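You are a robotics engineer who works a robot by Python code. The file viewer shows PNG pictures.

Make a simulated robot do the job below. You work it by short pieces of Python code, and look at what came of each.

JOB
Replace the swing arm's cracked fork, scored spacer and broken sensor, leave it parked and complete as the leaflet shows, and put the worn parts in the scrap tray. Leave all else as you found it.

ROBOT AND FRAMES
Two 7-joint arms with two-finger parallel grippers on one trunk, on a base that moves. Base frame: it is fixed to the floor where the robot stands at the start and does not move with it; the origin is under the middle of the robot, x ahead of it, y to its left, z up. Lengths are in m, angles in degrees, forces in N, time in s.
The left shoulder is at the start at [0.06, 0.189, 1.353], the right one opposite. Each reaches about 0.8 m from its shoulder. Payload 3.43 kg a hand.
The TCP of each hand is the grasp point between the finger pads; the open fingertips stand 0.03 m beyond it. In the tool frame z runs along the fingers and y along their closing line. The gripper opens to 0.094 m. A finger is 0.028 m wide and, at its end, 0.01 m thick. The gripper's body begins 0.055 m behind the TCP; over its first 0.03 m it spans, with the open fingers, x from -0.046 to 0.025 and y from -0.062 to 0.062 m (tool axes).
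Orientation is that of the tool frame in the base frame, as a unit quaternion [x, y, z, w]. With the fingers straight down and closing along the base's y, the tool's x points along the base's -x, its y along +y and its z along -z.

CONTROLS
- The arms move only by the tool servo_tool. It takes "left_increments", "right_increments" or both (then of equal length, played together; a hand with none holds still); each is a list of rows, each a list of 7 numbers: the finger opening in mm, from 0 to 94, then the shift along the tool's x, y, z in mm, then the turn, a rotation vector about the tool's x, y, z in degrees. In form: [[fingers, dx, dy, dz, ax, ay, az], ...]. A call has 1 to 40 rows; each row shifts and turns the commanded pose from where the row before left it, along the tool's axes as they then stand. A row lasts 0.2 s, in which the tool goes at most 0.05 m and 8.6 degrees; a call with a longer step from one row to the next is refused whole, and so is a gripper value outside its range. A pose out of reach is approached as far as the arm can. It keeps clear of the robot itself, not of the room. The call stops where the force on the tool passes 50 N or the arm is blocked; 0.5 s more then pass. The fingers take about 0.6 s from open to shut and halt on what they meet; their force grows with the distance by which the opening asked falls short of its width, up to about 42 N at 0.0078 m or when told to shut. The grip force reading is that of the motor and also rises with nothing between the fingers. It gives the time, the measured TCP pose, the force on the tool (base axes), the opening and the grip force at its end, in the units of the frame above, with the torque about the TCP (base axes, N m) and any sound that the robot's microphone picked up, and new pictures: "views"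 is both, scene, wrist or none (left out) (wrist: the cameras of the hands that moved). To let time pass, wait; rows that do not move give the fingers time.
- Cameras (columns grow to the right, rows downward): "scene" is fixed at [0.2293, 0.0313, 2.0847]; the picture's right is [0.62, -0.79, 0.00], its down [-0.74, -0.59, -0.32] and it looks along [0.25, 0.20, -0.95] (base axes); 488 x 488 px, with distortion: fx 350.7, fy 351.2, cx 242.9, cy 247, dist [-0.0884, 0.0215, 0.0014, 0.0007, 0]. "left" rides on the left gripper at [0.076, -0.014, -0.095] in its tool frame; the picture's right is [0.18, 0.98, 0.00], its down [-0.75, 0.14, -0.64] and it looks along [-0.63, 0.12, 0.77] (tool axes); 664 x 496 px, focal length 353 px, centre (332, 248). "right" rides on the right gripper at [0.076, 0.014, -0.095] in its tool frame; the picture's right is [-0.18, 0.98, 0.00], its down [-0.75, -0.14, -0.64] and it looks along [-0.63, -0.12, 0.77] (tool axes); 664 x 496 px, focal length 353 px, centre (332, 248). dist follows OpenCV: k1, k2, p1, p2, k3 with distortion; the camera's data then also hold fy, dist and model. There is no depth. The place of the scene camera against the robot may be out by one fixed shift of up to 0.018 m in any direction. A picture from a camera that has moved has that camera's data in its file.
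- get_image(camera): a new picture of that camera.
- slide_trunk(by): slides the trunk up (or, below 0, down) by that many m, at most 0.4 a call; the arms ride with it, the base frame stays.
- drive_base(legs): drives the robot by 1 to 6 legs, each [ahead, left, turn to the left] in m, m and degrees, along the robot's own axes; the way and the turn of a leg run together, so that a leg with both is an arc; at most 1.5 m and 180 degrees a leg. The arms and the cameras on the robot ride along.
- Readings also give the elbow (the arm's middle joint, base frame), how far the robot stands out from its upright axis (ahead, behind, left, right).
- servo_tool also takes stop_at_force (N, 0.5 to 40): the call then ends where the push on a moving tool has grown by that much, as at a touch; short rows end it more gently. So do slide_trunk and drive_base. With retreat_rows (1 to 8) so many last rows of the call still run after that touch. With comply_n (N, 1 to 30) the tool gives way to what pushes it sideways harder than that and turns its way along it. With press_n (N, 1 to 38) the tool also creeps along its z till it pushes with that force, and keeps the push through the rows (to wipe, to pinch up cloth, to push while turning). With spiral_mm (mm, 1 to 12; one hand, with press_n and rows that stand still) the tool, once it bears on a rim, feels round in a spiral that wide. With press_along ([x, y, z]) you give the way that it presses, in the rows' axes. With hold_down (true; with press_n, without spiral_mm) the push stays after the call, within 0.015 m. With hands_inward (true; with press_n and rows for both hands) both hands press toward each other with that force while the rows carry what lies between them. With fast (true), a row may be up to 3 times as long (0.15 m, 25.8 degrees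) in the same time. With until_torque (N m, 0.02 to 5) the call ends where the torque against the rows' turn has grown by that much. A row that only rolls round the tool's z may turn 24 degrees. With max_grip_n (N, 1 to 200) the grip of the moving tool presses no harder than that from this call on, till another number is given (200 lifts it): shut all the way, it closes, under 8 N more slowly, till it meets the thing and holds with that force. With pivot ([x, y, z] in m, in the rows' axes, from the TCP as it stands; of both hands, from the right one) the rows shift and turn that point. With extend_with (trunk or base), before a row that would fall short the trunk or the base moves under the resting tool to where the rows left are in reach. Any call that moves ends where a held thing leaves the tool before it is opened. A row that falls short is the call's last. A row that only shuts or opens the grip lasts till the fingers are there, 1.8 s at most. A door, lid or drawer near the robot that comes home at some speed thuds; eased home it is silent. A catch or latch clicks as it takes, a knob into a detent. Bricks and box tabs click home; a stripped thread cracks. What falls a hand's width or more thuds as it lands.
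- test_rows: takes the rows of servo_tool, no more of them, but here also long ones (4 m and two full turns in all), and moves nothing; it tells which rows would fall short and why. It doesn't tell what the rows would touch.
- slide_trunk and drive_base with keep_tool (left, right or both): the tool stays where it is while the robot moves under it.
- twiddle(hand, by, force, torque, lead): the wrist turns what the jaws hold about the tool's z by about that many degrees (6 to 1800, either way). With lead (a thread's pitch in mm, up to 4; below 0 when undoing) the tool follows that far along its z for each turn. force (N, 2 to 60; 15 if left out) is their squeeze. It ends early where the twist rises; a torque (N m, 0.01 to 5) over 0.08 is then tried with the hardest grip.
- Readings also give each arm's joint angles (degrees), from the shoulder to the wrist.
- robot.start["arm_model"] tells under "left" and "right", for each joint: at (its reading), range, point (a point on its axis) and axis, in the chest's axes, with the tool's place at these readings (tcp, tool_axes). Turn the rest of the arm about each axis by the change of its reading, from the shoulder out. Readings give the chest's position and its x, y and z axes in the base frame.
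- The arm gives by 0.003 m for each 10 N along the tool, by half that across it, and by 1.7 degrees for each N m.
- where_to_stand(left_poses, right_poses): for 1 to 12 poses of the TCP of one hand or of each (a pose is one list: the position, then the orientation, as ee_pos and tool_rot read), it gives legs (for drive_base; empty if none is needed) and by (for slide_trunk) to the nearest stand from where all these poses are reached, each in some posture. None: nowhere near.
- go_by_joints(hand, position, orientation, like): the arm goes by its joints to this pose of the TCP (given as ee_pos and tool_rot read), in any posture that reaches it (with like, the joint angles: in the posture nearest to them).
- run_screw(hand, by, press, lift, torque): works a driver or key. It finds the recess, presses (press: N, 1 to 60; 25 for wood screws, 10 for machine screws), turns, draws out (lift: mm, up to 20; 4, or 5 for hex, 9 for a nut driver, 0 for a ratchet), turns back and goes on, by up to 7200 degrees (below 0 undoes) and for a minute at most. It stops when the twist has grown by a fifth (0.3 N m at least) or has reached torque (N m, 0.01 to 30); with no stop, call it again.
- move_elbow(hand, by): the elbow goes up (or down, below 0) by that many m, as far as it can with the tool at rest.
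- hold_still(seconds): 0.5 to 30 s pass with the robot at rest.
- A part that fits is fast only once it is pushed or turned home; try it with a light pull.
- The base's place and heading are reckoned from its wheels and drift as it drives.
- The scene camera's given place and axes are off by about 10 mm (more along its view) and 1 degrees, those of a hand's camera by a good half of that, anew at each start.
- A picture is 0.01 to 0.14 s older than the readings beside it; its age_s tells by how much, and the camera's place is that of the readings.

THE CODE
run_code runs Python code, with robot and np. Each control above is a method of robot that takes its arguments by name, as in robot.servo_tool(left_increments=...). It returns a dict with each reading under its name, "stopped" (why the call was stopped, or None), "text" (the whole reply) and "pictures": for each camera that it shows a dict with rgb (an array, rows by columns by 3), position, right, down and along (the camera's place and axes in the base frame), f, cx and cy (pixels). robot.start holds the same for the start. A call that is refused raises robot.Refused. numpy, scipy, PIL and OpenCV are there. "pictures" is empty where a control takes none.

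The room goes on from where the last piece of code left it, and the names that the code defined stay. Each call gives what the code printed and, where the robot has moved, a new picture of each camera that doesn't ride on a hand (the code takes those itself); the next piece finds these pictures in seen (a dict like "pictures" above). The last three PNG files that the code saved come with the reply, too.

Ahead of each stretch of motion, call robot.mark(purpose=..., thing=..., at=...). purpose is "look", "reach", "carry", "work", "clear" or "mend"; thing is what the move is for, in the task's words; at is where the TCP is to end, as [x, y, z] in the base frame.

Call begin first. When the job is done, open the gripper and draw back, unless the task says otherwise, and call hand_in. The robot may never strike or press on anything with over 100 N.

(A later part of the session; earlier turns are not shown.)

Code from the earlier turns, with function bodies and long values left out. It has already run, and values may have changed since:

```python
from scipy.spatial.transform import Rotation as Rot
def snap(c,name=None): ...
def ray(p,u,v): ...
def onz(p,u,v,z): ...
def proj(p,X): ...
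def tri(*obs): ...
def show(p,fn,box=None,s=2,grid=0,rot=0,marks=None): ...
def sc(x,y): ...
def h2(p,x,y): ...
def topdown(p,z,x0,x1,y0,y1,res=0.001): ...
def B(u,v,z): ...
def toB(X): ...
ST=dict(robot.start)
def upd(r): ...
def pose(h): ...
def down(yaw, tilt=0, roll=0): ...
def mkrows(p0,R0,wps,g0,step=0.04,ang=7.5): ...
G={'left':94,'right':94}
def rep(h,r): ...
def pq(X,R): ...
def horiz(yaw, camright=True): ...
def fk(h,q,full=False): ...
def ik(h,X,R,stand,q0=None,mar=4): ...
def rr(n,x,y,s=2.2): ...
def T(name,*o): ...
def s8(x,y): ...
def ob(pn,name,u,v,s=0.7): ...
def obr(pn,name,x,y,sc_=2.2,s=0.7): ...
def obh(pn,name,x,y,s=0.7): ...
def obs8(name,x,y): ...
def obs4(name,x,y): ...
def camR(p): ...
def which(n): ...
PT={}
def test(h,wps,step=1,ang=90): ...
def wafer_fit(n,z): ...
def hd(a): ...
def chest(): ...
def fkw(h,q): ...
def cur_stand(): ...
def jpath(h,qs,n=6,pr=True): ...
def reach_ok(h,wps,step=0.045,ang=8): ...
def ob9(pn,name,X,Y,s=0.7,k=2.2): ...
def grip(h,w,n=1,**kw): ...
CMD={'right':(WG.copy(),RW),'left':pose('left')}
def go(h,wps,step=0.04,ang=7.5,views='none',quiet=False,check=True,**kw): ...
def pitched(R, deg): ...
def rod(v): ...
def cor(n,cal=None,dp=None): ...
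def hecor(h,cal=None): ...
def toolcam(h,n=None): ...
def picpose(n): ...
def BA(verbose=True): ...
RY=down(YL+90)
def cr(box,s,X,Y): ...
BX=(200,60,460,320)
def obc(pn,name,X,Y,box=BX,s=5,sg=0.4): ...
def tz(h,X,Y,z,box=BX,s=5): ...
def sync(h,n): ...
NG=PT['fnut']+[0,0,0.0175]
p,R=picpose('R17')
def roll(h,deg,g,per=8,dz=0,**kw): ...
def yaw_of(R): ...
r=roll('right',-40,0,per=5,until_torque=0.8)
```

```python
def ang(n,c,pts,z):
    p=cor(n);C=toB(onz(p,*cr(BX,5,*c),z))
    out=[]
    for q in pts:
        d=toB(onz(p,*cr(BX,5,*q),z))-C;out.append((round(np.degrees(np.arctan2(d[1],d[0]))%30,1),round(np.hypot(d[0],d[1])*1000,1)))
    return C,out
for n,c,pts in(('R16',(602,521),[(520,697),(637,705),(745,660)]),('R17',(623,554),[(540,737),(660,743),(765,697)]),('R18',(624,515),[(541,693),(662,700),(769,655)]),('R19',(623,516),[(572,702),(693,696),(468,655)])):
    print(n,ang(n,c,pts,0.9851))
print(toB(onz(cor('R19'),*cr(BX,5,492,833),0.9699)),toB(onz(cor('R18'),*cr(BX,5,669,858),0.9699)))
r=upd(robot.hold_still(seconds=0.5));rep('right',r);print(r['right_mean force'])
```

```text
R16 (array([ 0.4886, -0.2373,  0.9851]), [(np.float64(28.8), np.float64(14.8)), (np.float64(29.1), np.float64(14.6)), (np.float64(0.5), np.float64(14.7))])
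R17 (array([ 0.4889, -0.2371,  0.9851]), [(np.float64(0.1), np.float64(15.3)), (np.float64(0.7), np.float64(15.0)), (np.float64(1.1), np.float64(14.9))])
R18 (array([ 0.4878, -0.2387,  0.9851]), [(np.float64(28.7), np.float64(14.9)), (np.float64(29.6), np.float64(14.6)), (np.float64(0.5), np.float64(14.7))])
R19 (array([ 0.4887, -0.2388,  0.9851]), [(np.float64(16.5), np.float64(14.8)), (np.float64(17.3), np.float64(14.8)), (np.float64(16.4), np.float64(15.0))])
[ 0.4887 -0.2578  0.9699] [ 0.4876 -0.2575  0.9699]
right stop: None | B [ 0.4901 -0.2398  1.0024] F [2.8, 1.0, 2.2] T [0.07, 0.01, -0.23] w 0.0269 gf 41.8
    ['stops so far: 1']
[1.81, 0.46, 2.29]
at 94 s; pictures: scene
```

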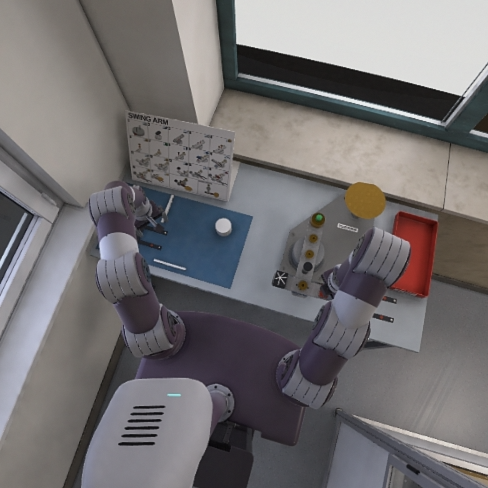

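```python
r=roll('right',-60,0,per=7.5,dz=-0.5,until_torque=0.6)
show(snap('right','R20'),'a.png',BX,s=5,rot=180)
```

```text
right stop: None | B [ 0.4881 -0.2394  1.0029] F [0.1, -0.7, 0.8] T [0.04, 0.0, -0.04] w 0.0269 gf 42.3
    ["right joints allow a turn about the tool's z of: [360.0, -130.0]", 'stops so far: 1']
    yaw now -148.6 [10.5, 43.1, 1.0, 135.8, -70.7, -0.1, -129.5]
at 96 s; pictures: scene, a.png
```

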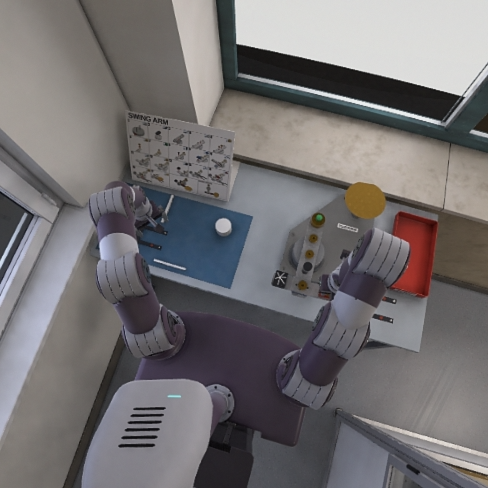

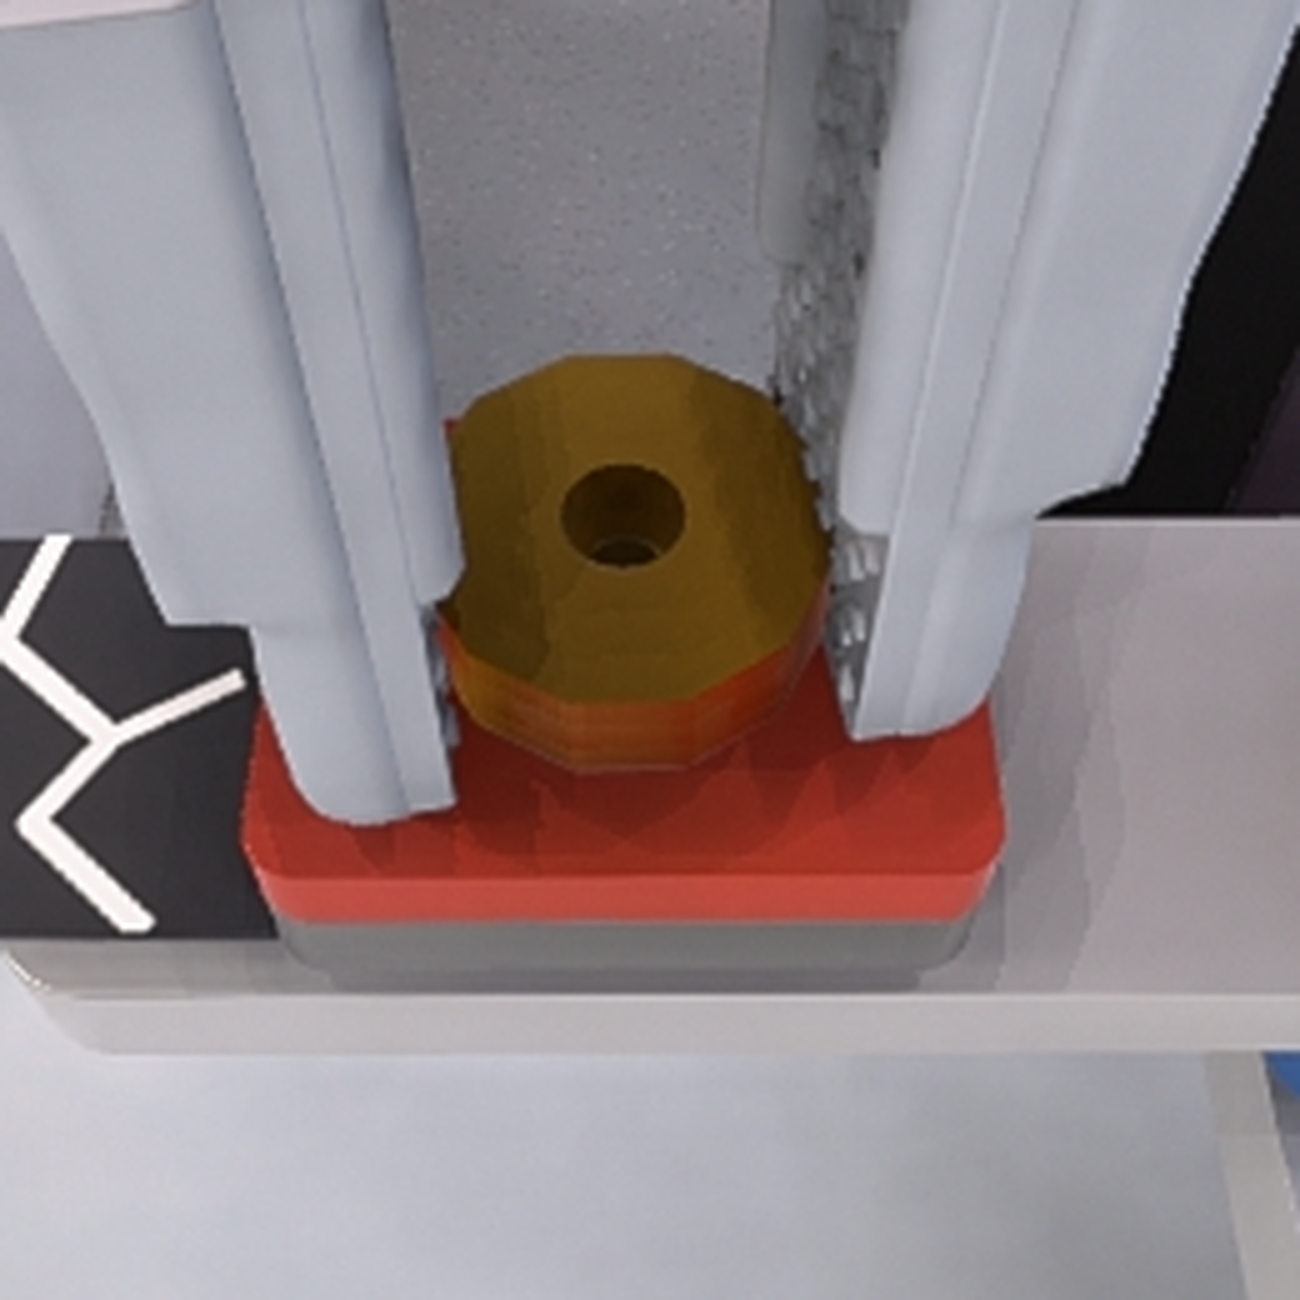

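```python
def mf(h):
    r=upd(robot.hold_still(seconds=0.5));return np.array(r[h+'_mean force'])
def roll(h,deg,g,per=8.5,dz=0,still=0,**kw):
    n=int(np.ceil(abs(deg)/per))
    rows=[[float(g),0,0,dz/n,0,0,deg/n]]*n+[[float(g),0,0,0,0,0,0]]*still
    r=upd(robot.servo_tool(**{h+'_increments':rows},**kw));G[h]=g
    p,R=CMD[h]
    if r['stopped']: CMD[h]=(p,pose(h)[1])
    else: CMD[h]=(p+R.apply([0,0,dz/1000]),R*Rot.from_euler('z',deg,degrees=True))
    rep(h,r);print('    yaw now',yaw_of(pose(h)[1]),ST[h+'_joint angles'],r.get(h+'_mean force'));return r
r=roll('right',-105,0,dz=-0.6,still=3)
show(snap('right','R21'),'a.png',BX,s=5,rot=180)
```

```text
right stop: None | B [ 0.4907 -0.2402  1.0033] F [1.7, 0.3, -0.8] T [0.01, -0.07, 0.02] w 0.0269 gf 41.9
    ["right joints allow a turn about the tool's z of: [360.0, -30.0]", 'stops so far: 1']
    yaw now -43.5 [10.5, 41.9, 2.9, 135.0, -131.6, 0.0, -173.6] [0.41, 0.01, -0.07]
at 100 s; pictures: scene, a.png
```

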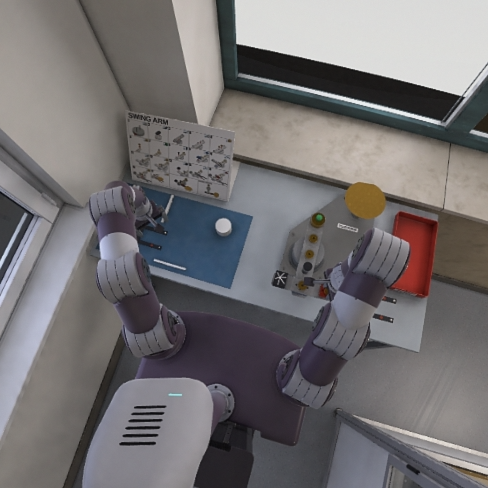

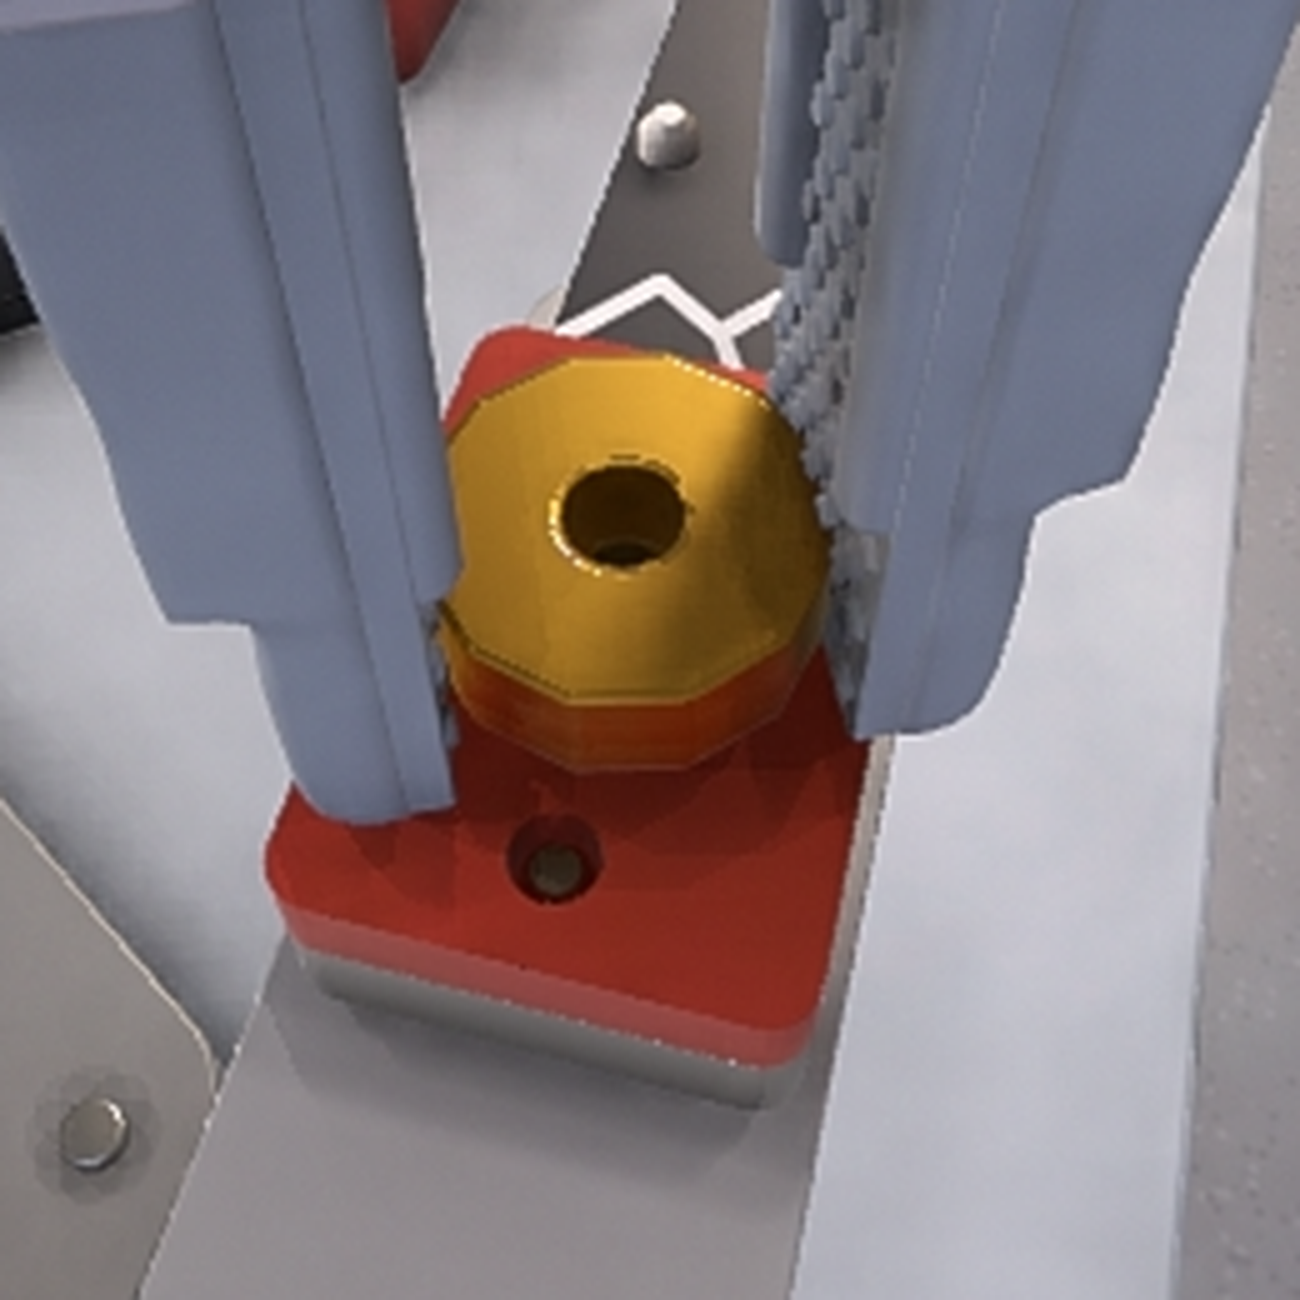

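```python
r=roll('right',-8,0,dz=-1.2,still=3)
```

```text
right stop: None | B [ 0.4907 -0.2401  1.0034] F [-0.5, 0.5, -4.0] T [0.07, -0.05, 0.0] w 0.0269 gf 41.7
    ["right joints allow a turn about the tool's z of: [360.0, -20.0]", 'stops so far: 1']
    yaw now -35.9 [10.5, 42.2, 2.3, 135.3, -139.5, 0.0, -173.6] [0.0, 0.76, -3.81]
at 100 s; pictures: scene
```

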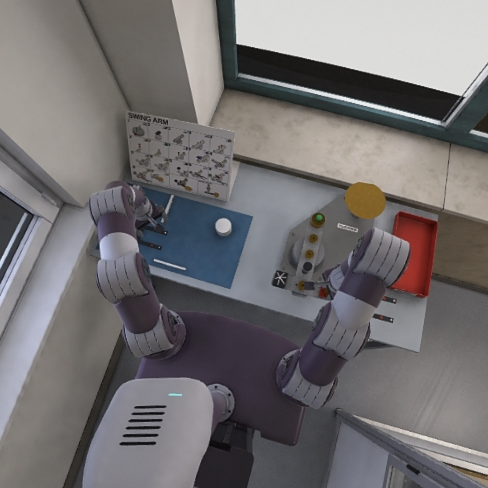

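```python
def stroke(h,back,deg,dz0,dz,gopen=38,per=16,**kw):
    # open, roll back, shut, turn
    n=int(np.ceil(abs(back)/24))
    rows=[[gopen,0,0,dz0,0,0,0]]+[[gopen,0,0,0,0,0,back/n]]*n+[[0,0,0,0,0,0,0]]
    r=upd(robot.servo_tool(**{h+'_increments':[[float(x) for x in k] for k in rows]}));G[h]=0;rep(h,r)
    if r['stopped'] or 'out of reach' in r['text']: raise RuntimeError(r['text'])
    p,R=CMD[h];CMD[h]=(p+R.apply([0,0,dz0/1000]),R*Rot.from_euler('z',back,degrees=True))
    try: return roll(h,deg,0,per=per,dz=dz,still=3,**kw)
    except robot.Refused as e:
        print('refused',e);return roll(h,deg,0,per=8.6 if abs(deg)>310 else 8.5,dz=dz,still=2 if abs(deg)<=320 else 0,**kw)
r=stroke('right',300,-300,1.2,-300/360*2-1.0)
show(snap('right','R22'),'a.png',BX,s=5,rot=180)
```

```text
right stop: None | B [ 0.4887 -0.238   1.0031] F [0.0, -0.5, 1.1] T [0.0, -0.01, 0.01] w 0.0283 gf 41.9
    ["right joints allow a turn about the tool's z of: [350.0, -320.0]", 'stops so far: 1']
right stop: None | B [ 0.4888 -0.2373  1.0043] F [1.6, -0.8, 0.4] T [0.03, -0.07, 0.03] w 0.0283 gf 41.9
    ["right joints allow a turn about the tool's z of: [360.0, -20.0]", 'stops so far: 1']
    yaw now -35.7 [10.4, 44.4, -2.4, 138.0, -147.1, 0.0, -166.0] [0.09, -0.84, 0.35]
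at 109 s; pictures: scene, a.png
```

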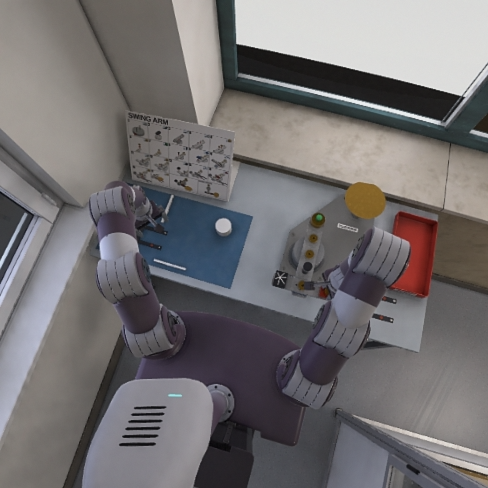

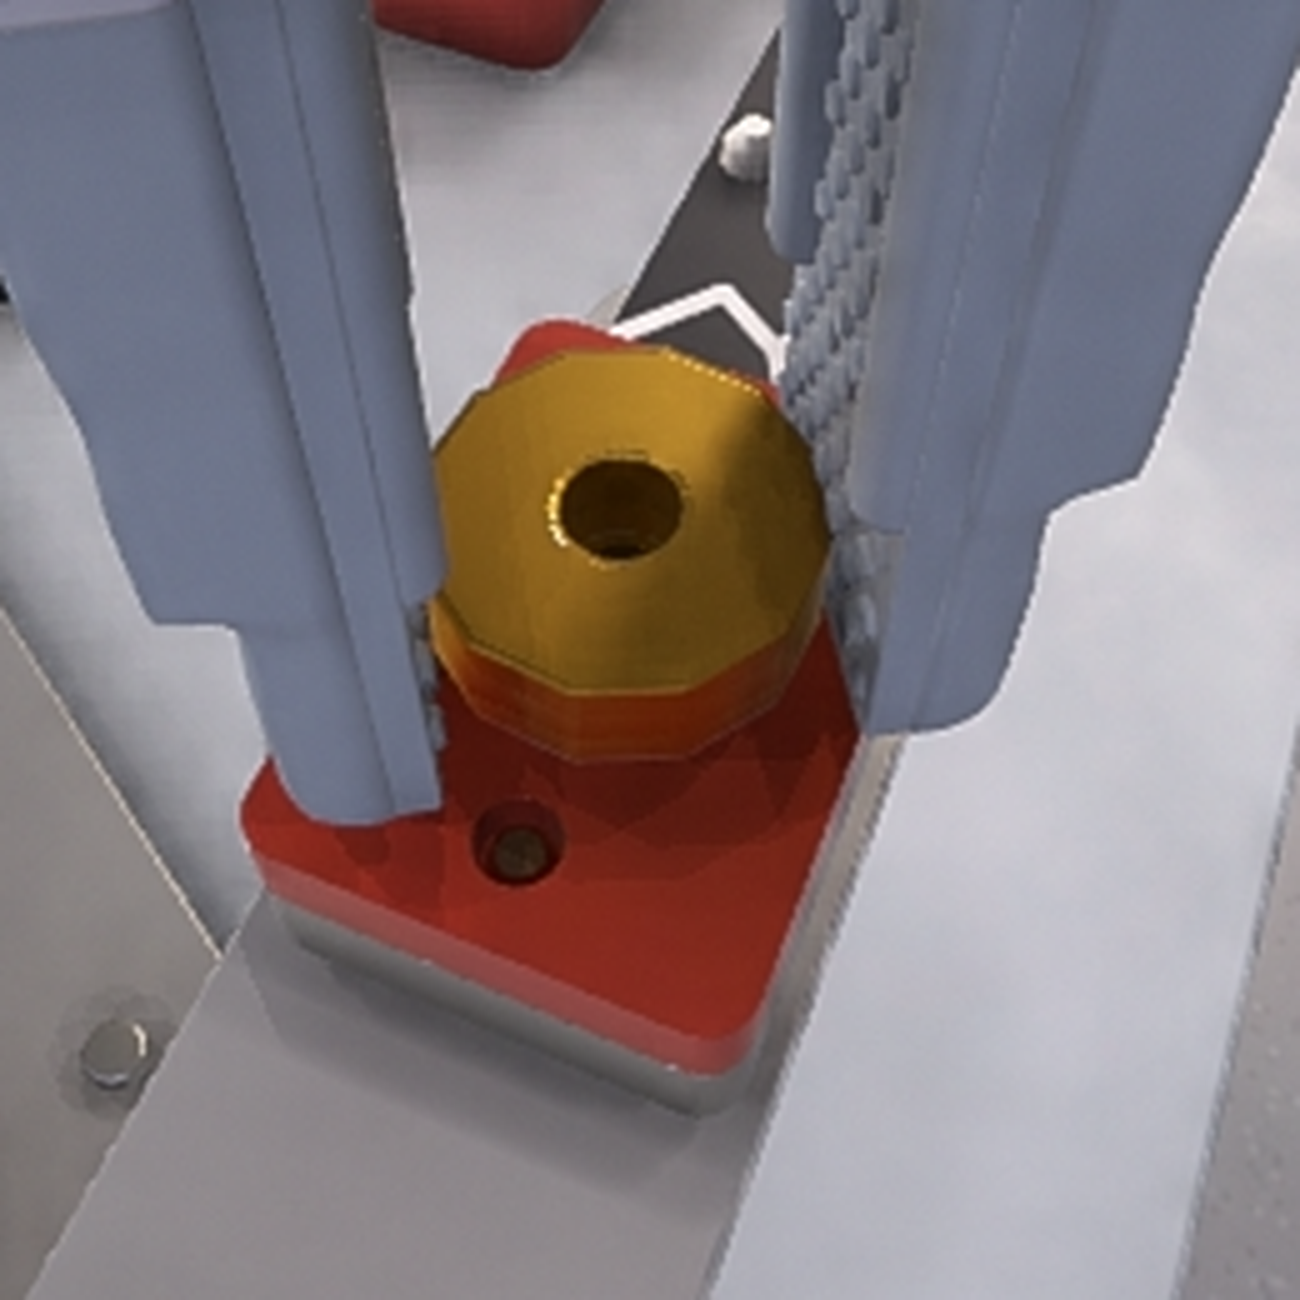

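```python
p,R=CMD['right'];print(toB(p))
r=go('right',[(p+[0,0,0.012],None,0)],step=0.002,stop_at_force=4)
show(snap('right','R23'),'a.png',BX,s=5,rot=180)
```

```text
[ 0.4882 -0.2375  1.0063]
right stop: stopped in row 2 (right hand): the force on the tool changed by as much as was asked; the commanded pose now lies on the row's line, as far along as the tool got | B [ 0.4889 -0.2374  1.0042] F [-2.2, 0.4, 0.3] T [0.05, -0.04, 0.01] w 0.0283 gf 42.0
    ["right joints allow a turn about the tool's z of: [360.0, -20.0]", 'stops so far: 1', "stopped in row 2 (right hand): the force on the tool changed by as much as was asked; the commanded pose now lies on the row's line, as far along as the tool got"]
    meas-target mm [  0.6911   0.0897 -14.1351] deg [-0.04  0.25  0.05]
at 110 s; pictures: scene, a.png
```

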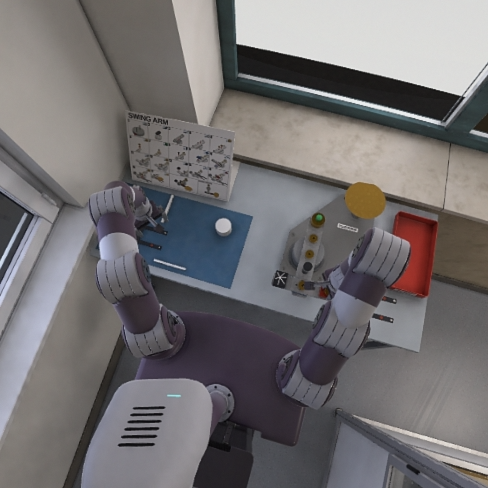

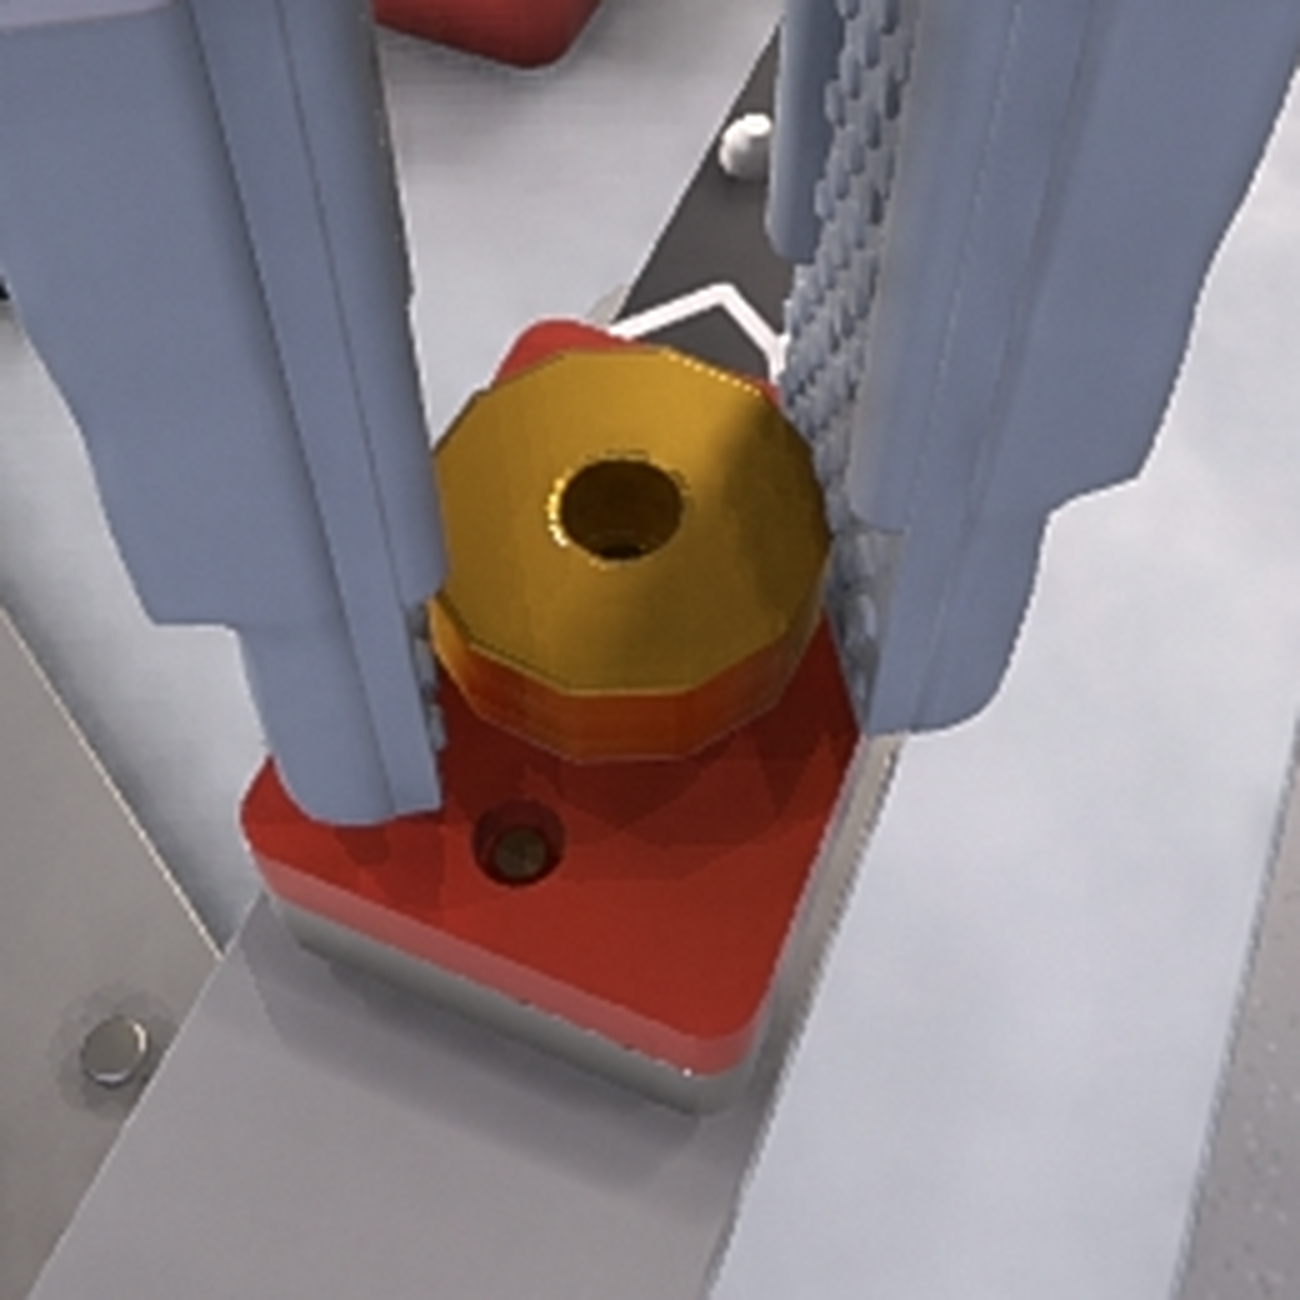

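```python
def rise(nut,hole,rad=0.0188):
    tc=toolcam('right');o,d=ray(tc,*cr(BX,5,*nut));N=o+d*(0.0-o[0])/d[0]
    o,d=ray(tc,*cr(BX,5,*hole));ts=np.linspace(0.1,0.16,6000);X=o+ts[:,None]*d
    e=np.abs(np.linalg.norm(X[:,:2]-N[:2],axis=1)-rad);H=X[np.argmin(e)]
    return (N*1000).round(1),(H*1000).round(1),round((H[2]-N[2])*1000,2)
print(rise((602,521),(647,859)),rise((624,515),(669,858)),rise((623,516),(492,833)),rise((623,517),(555,860)),rise((621,510),(518,842)),sep='\n')
for n in('R18','R19','R20','R21','R22','R23'):print(n,toB(picpose(n)[0]))
```

```text
(array([ 0. ,  1.3, 17.7]), array([18.8,  1.4, 32.6]), np.float64(14.91))
(array([ 0. , -0.2, 17.3]), array([18.8, -0.1, 33.1]), np.float64(15.72))
(array([ 0. , -0.2, 17.4]), array([14.4, 12. , 34. ]), np.float64(16.53))
(array([ 0. , -0.2, 17.6]), array([17. ,  7.8, 34.2]), np.float64(16.68))
(array([ 0. , -0. , 16.7]), array([15.8, 10.2, 33.1]), np.float64(16.41))
R18 [ 0.4876 -0.2383  1.0018]
R19 [ 0.4883 -0.2384  1.0016]
R20 [ 0.4898 -0.2385  1.0026]
R21 [ 0.4898 -0.2385  1.0031]
R22 [ 0.4882 -0.2364  1.0055]
R23 [ 0.4876 -0.2383  1.0054]
at 110 s; pictures: none, as the robot has not moved
```

```python
CMD['right']=(B(0.4882,-0.2375,1.0055),CMD['right'][1])
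r=stroke('right',300,-300,0,-2.5-1.0)
show(snap('right','R24'),'a.png',BX,s=5,rot=180);print(toB(picpose('R24')[0]))
```

```text
right stop: None | B [ 0.488  -0.2392  1.004 ] F [-2.8, -0.6, 2.6] T [0.13, 0.05, 0.04] w 0.0284 gf 42.1
    ["right joints allow a turn about the tool's z of: [350.0, -320.0]", 'stops so far: 1']
right stop: None | B [ 0.4883 -0.2385  1.0069] F [-0.7, 0.7, -7.1] T [-0.01, 0.07, 0.07] w 0.0283 gf 42.3
    ["right joints allow a turn about the tool's z of: [360.0, -20.0]", 'stops so far: 1']
    yaw now -35.5 [10.7, 47.6, -10.6, 142.5, -141.3, -0.5, -172.3] [-0.86, 0.77, -7.46]
[ 0.4887 -0.2375  1.0072]
at 119 s; pictures: scene, a.png
```

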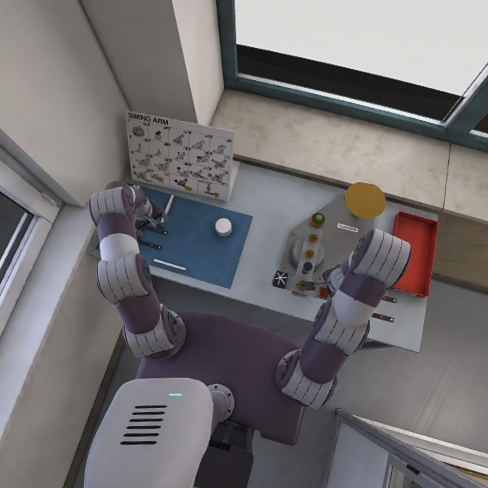

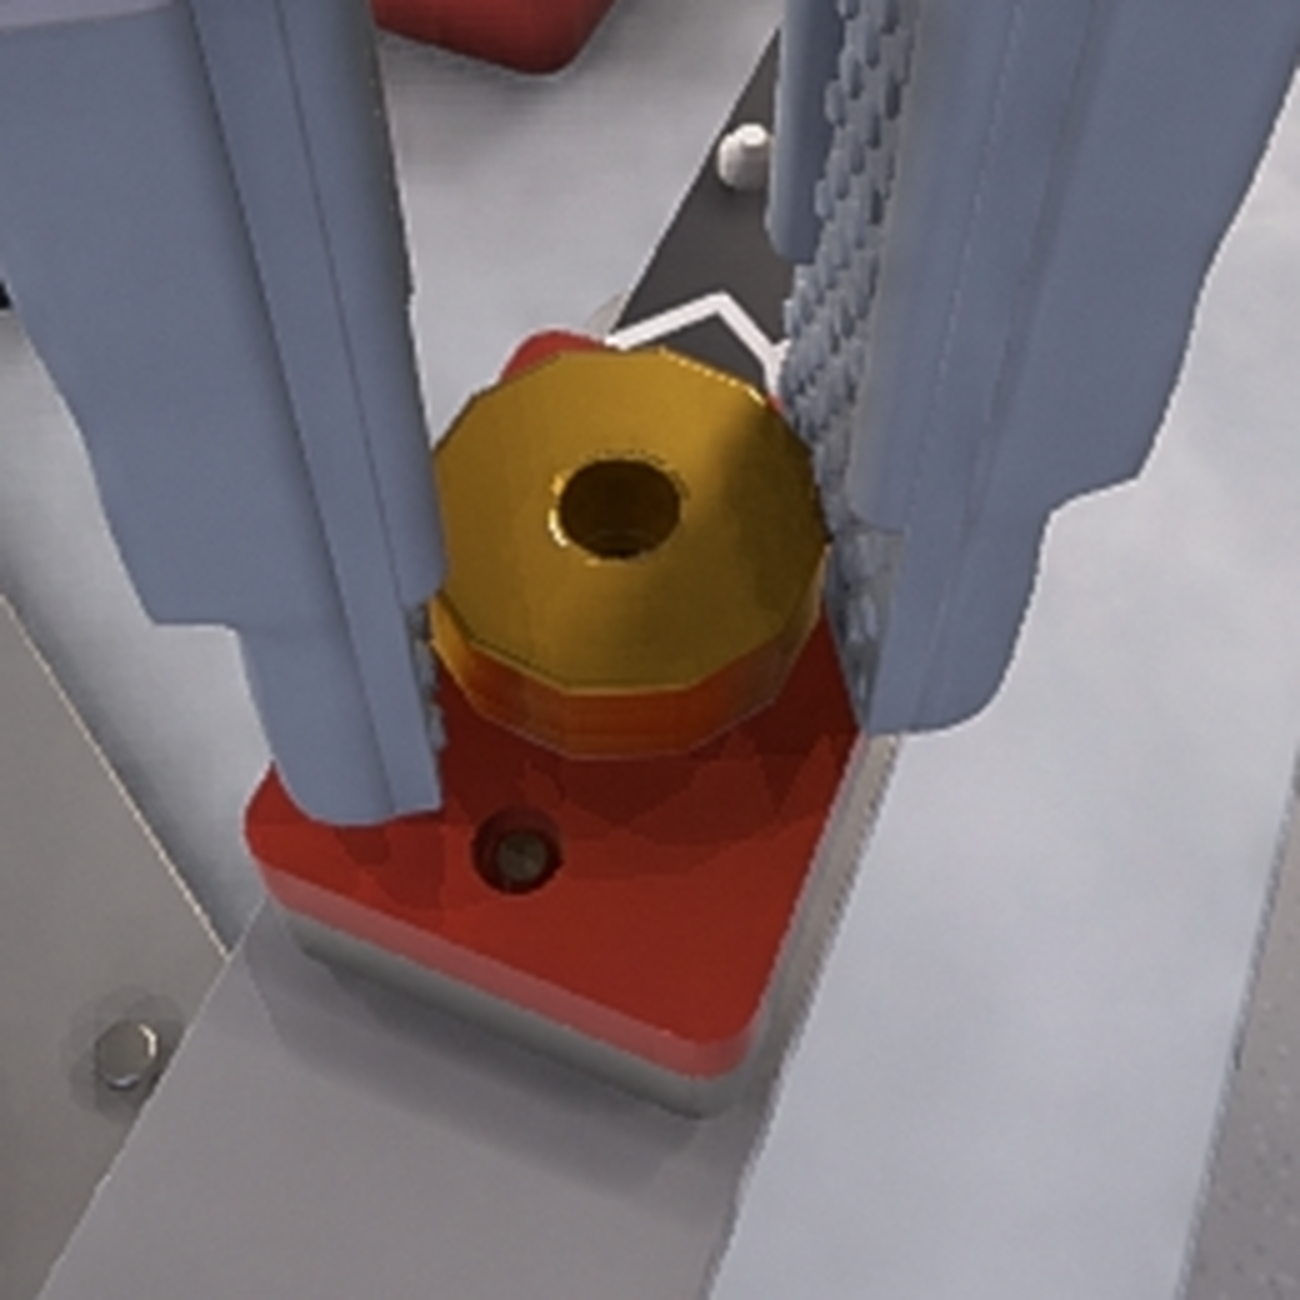

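```python
fz=-7.46
for i in range(2):
    r=stroke('right',300,-300,max(0,-fz*0.25),-1.04-1.2)
    fz=r['right_mean force'][2]
    n=f'R25_{i}';show(snap('right',n),'ab'[i]+'.png',BX,s=4,rot=180);print(toB(picpose(n)[0]))
    if fz>-1.5 or ST['right_joint angles'][2]<-20:break
```

```text
right stop: None | B [ 0.4881 -0.2386  1.0064] F [-2.0, 0.1, 0.1] T [0.05, 0.04, -0.02] w 0.027 gf 42.2
    ["right joints allow a turn about the tool's z of: [350.0, -320.0]", 'stops so far: 1']
right stop: None | B [ 0.4898 -0.237   1.0067] F [3.7, 6.9, 2.3] T [0.25, 0.11, 0.0] w 0.027 gf 41.7
    ['right hand out of reach, approached as far as the arm can: row 16 (row 16: joint 7 at its end (1 is at the shoulder); short by 0.003 m and 8.0 degrees)', "right joints allow a turn about the tool's z of: [360.0, -70.0]", 'stops so far: 1']
    yaw now -91.1 [10.8, 47.0, -11.0, 143.3, -93.2, -0.7, -165.0] None
Traceback (most recent call last):
  File "code51", line 5, in <module>
    fz=r['right_mean force'][2]
       ~^^^^^^^^^^^^^^^^^^^^
KeyError: 'right_mean force'
at 127 s; pictures: scene
```

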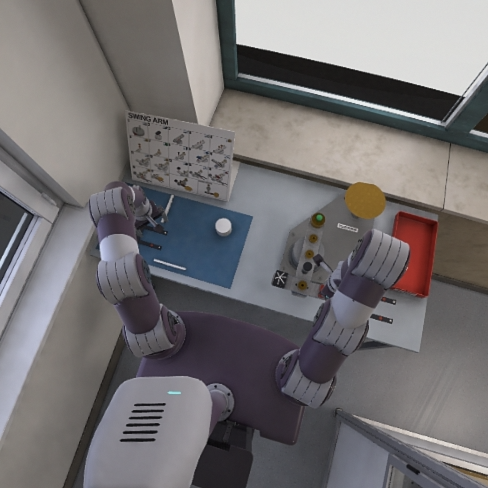

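```python
CMD['right']=pose('right');p,R=CMD['right']
def nudge(h,d,g=None,still=3,dR=None,**kw):
    p,R=CMD[h];g=G[h] if g is None else g
    rv=np.zeros(3) if dR is None else np.degrees((R.inv()*dR*R).as_rotvec())
    rows=[[float(g),*map(float,R.inv().apply(d)*1000),*map(float,rv)]]+[[float(g),0,0,0,0,0,0]]*still
    r=upd(robot.servo_tool(**{h+'_increments':rows},**kw));G[h]=g;CMD[h]=(p+d,R if dR is None else dR*R);rep(h,r);print('    mean',r.get(h+'_mean force'));return r
robot.mark(purpose='mend',thing='fork nut',at=list(p))
r=nudge('right',np.array([0.0005,0.001,0.0015]))
show(snap('right','R25'),'a.png',BX,s=5,rot=180);print(toB(picpose('R25')[0]),(picpose('R25')[1]*down(-91).inv()).as_rotvec(degrees=True))
```

```text
right stop: None | B [ 0.4896 -0.2368  1.0068] F [1.7, 2.9, -0.9] T [0.21, 0.12, -0.04] w 0.027 gf 41.8
    ["right joints allow a turn about the tool's z of: [260.0, -70.0]", 'stops so far: 1']
    mean [1.59, 2.4, 0.0]
[ 0.4878 -0.234   1.0062] [ 0.6402 -0.318  -0.1111]
at 129 s; pictures: scene, a.png
```

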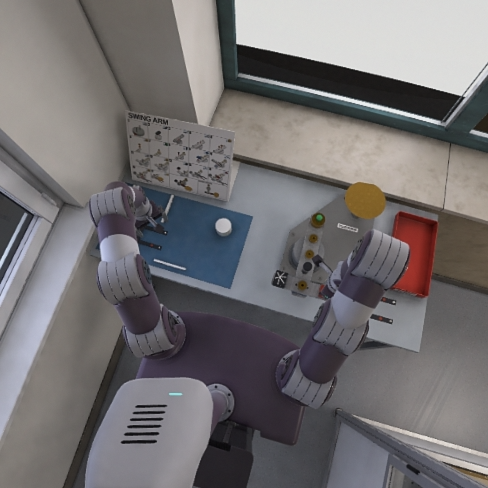

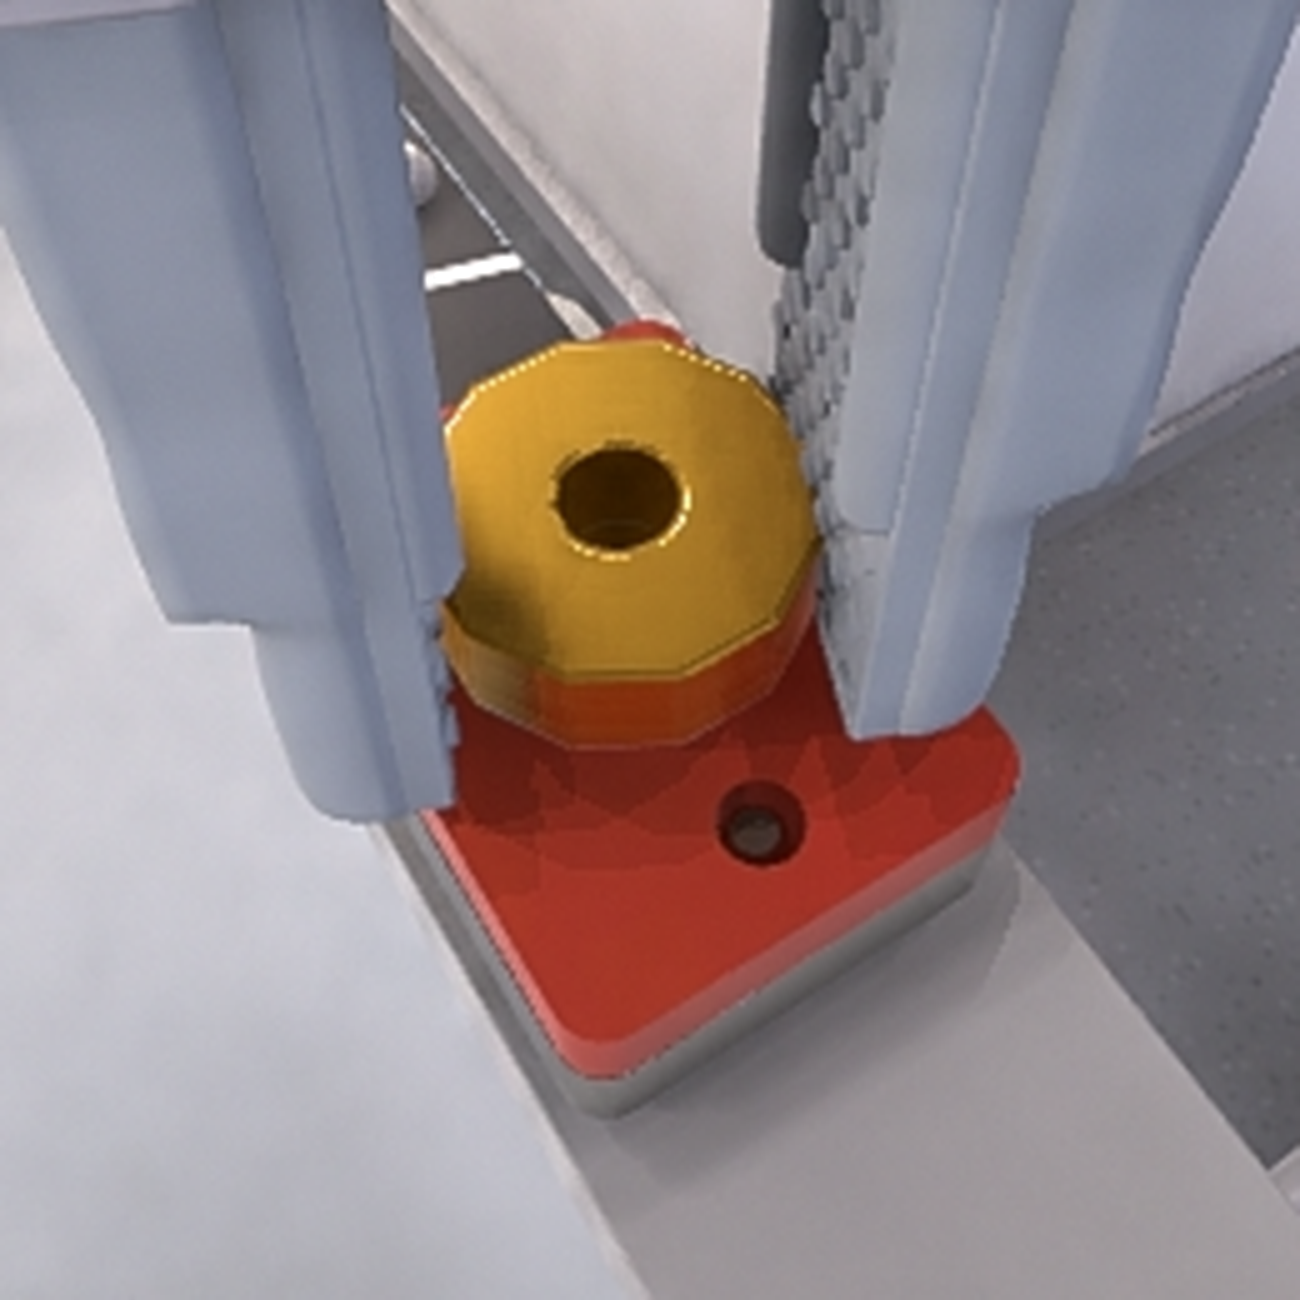

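```python
robot.mark(purpose='work',thing='fork nut',at=list(p))
r=nudge('right',np.array([0.0002,0.0003,0.0015]))
```

```text
right stop: None | B [ 0.4895 -0.2368  1.0069] F [1.1, 1.4, -5.0] T [0.23, 0.13, 0.0] w 0.027 gf 42.4
    ["right joints allow a turn about the tool's z of: [0.0, 0.0]", 'stops so far: 1']
    mean [0.82, 1.0, -5.56]
at 129 s; pictures: scene
```

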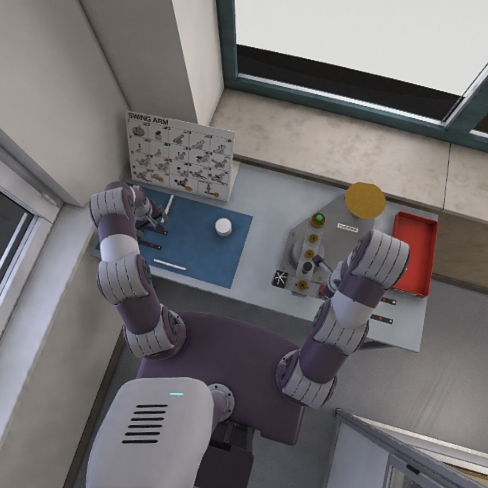

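```python
print(ST['chest position'],ST['right_joint angles'])
robot.mark(purpose='mend',thing='fork nut',at=list(B(0.4882,-0.2375,1.007)))
r=nudge('right',np.array([0,0,-0.0012]),g=46,still=0)
r=roll('right',186,46,per=16)
r=upd(robot.slide_trunk(by=-0.07,keep_tool='both'));rep('right',r);print(ST['chest position'],ST['right_joint angles'],ST['left_joint angles'])
show(snap('right','R26'),'a.png',BX,s=5,rot=180);print(toB(picpose('R26')[0]),yaw_of(picpose('R26')[1]))
```

```text
[0.1455, 0.06, 1.2667] [10.3, 47.4, -11.9, 143.9, -93.0, -0.4, -164.6]
right stop: None | B [ 0.4889 -0.2377  1.0077] F [0.3, 0.6, -1.1] T [0.01, 0.02, -0.01] w 0.0459 gf 0.1
    ["right joints allow a turn about the tool's z of: [260.0, -70.0]", 'stops so far: 1']
    mean None
right stop: None | B [ 0.488  -0.238   1.0088] F [-0.6, -0.4, 0.5] T [0.03, 0.02, 0.0] w 0.0459 gf 0.0
    ["right joints allow a turn about the tool's z of: [70.0, -260.0]", 'stops so far: 1']
    yaw now 82.9 [10.5, 47.1, -11.1, 143.5, -15.0, -0.2, -56.7] None
right stop: None | B [ 0.4882 -0.2375  1.0088] F [0.7, -0.3, 0.0] T [0.0, 0.0, 0.01] w 0.0459 gf 0.1
    ['stops so far: 1']
[0.1432, 0.0595, 1.1982] [10.2, 34.8, -15.9, 146.6, -0.4, 14.1, -71.3] [32.2, 29.5, 37.7, 80.5, 0.0, 32.3, 17.7]
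[ 0.4862 -0.2368  1.0075] 83.0
at 135 s; pictures: scene, a.png
```

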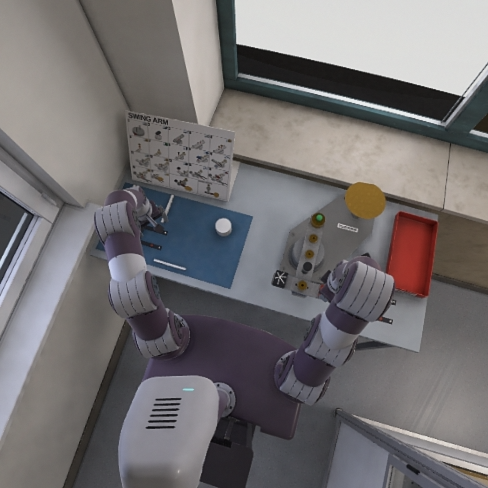

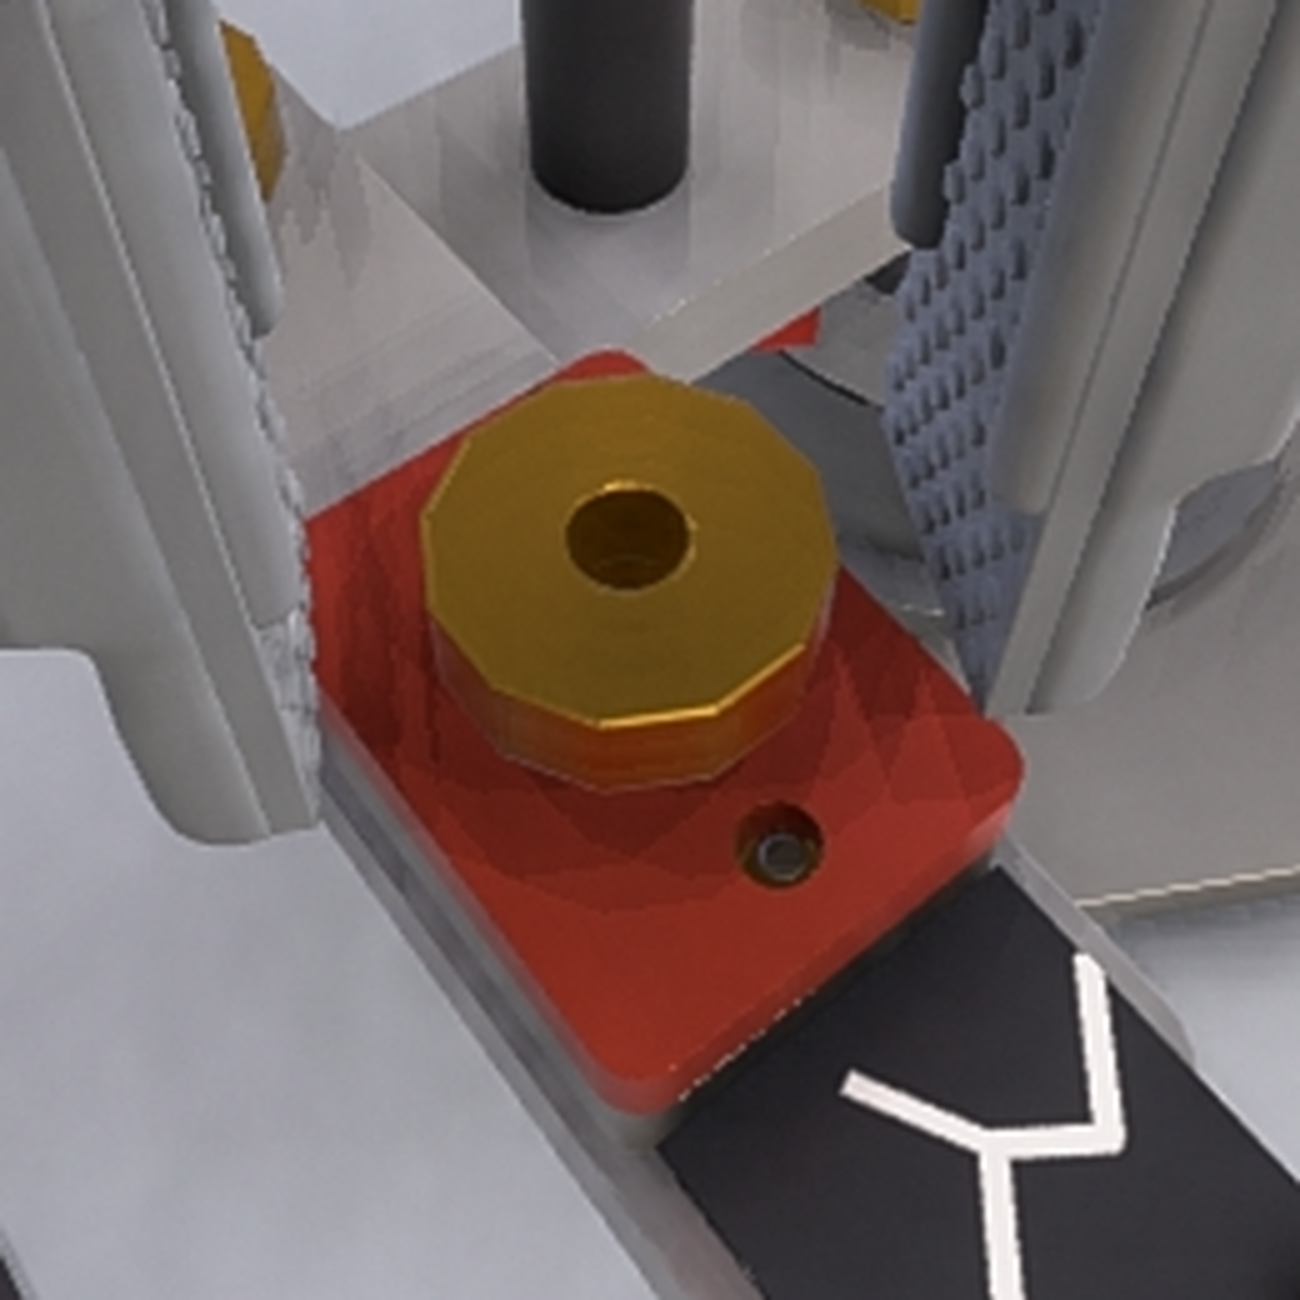

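```python
CMD['right']=(B(0.4882,-0.2375,1.0083),down(83));CMD['left']=pose('left')
print(tz('right',628,538,0.019),ST['right_elbow'])
rows=[[46,0,0,0,0,0,22.5]]*10+[[0,0,0,-0.1,0,0,-15]]*20+[[0,0,0,-25,0,0,0]]*2
print(robot.test_rows(right_increments=rows)['text'])
```

```text
[ 0.8702 -0.3623 19.    ] [0.4401, -0.063, 1.4664]
every row is in reach
at 135 s; pictures: scene
```

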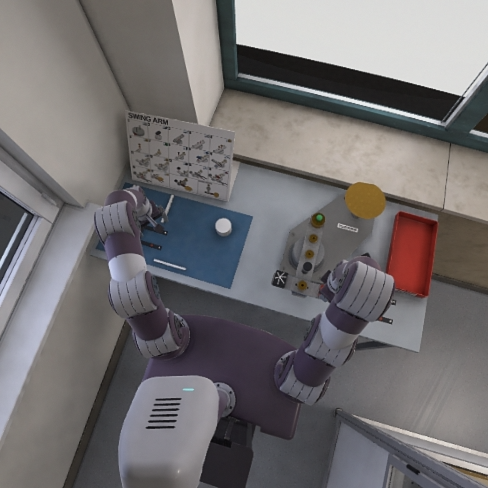

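```python
robot.mark(purpose='work',thing='fork nut',at=list(B(0.4882,-0.2375,1.009)))
fz=None
for i in range(2):
    r=stroke('right',230 if i==0 else 300,-300,1.8 if i==0 else max(0,-fz*0.28),-1.04-1.2,gopen=39)
    fz=r['right_mean force'][2]
    n=f'R27_{i}';show(snap('right',n),'ab'[i]+'.png',BX,s=4,rot=180);print(toB(picpose(n)[0]))
    if fz>-1.5:break
```

```text
right stop: None | B [ 0.4867 -0.2373  1.0061] F [0.5, -0.6, -0.6] T [0.01, 0.03, -0.05] w 0.0284 gf 41.6
    ["right joints allow a turn about the tool's z of: [10.0, -330.0]", 'stops so far: 1']
right stop: None | B [ 0.4874 -0.2389  1.0071] F [0.5, 3.3, -1.1] T [0.07, -0.02, -0.04] w 0.027 gf 42.2
    ["right joints allow a turn about the tool's z of: [310.0, -30.0]", 'stops so far: 1']
    yaw now 153.2 [10.6, 24.4, 1.3, 137.5, 0.2, 16.7, -142.4] [0.03, 2.54, -1.0]
[ 0.4884 -0.2376  1.0072]
at 143 s; pictures: scene, a.png
```

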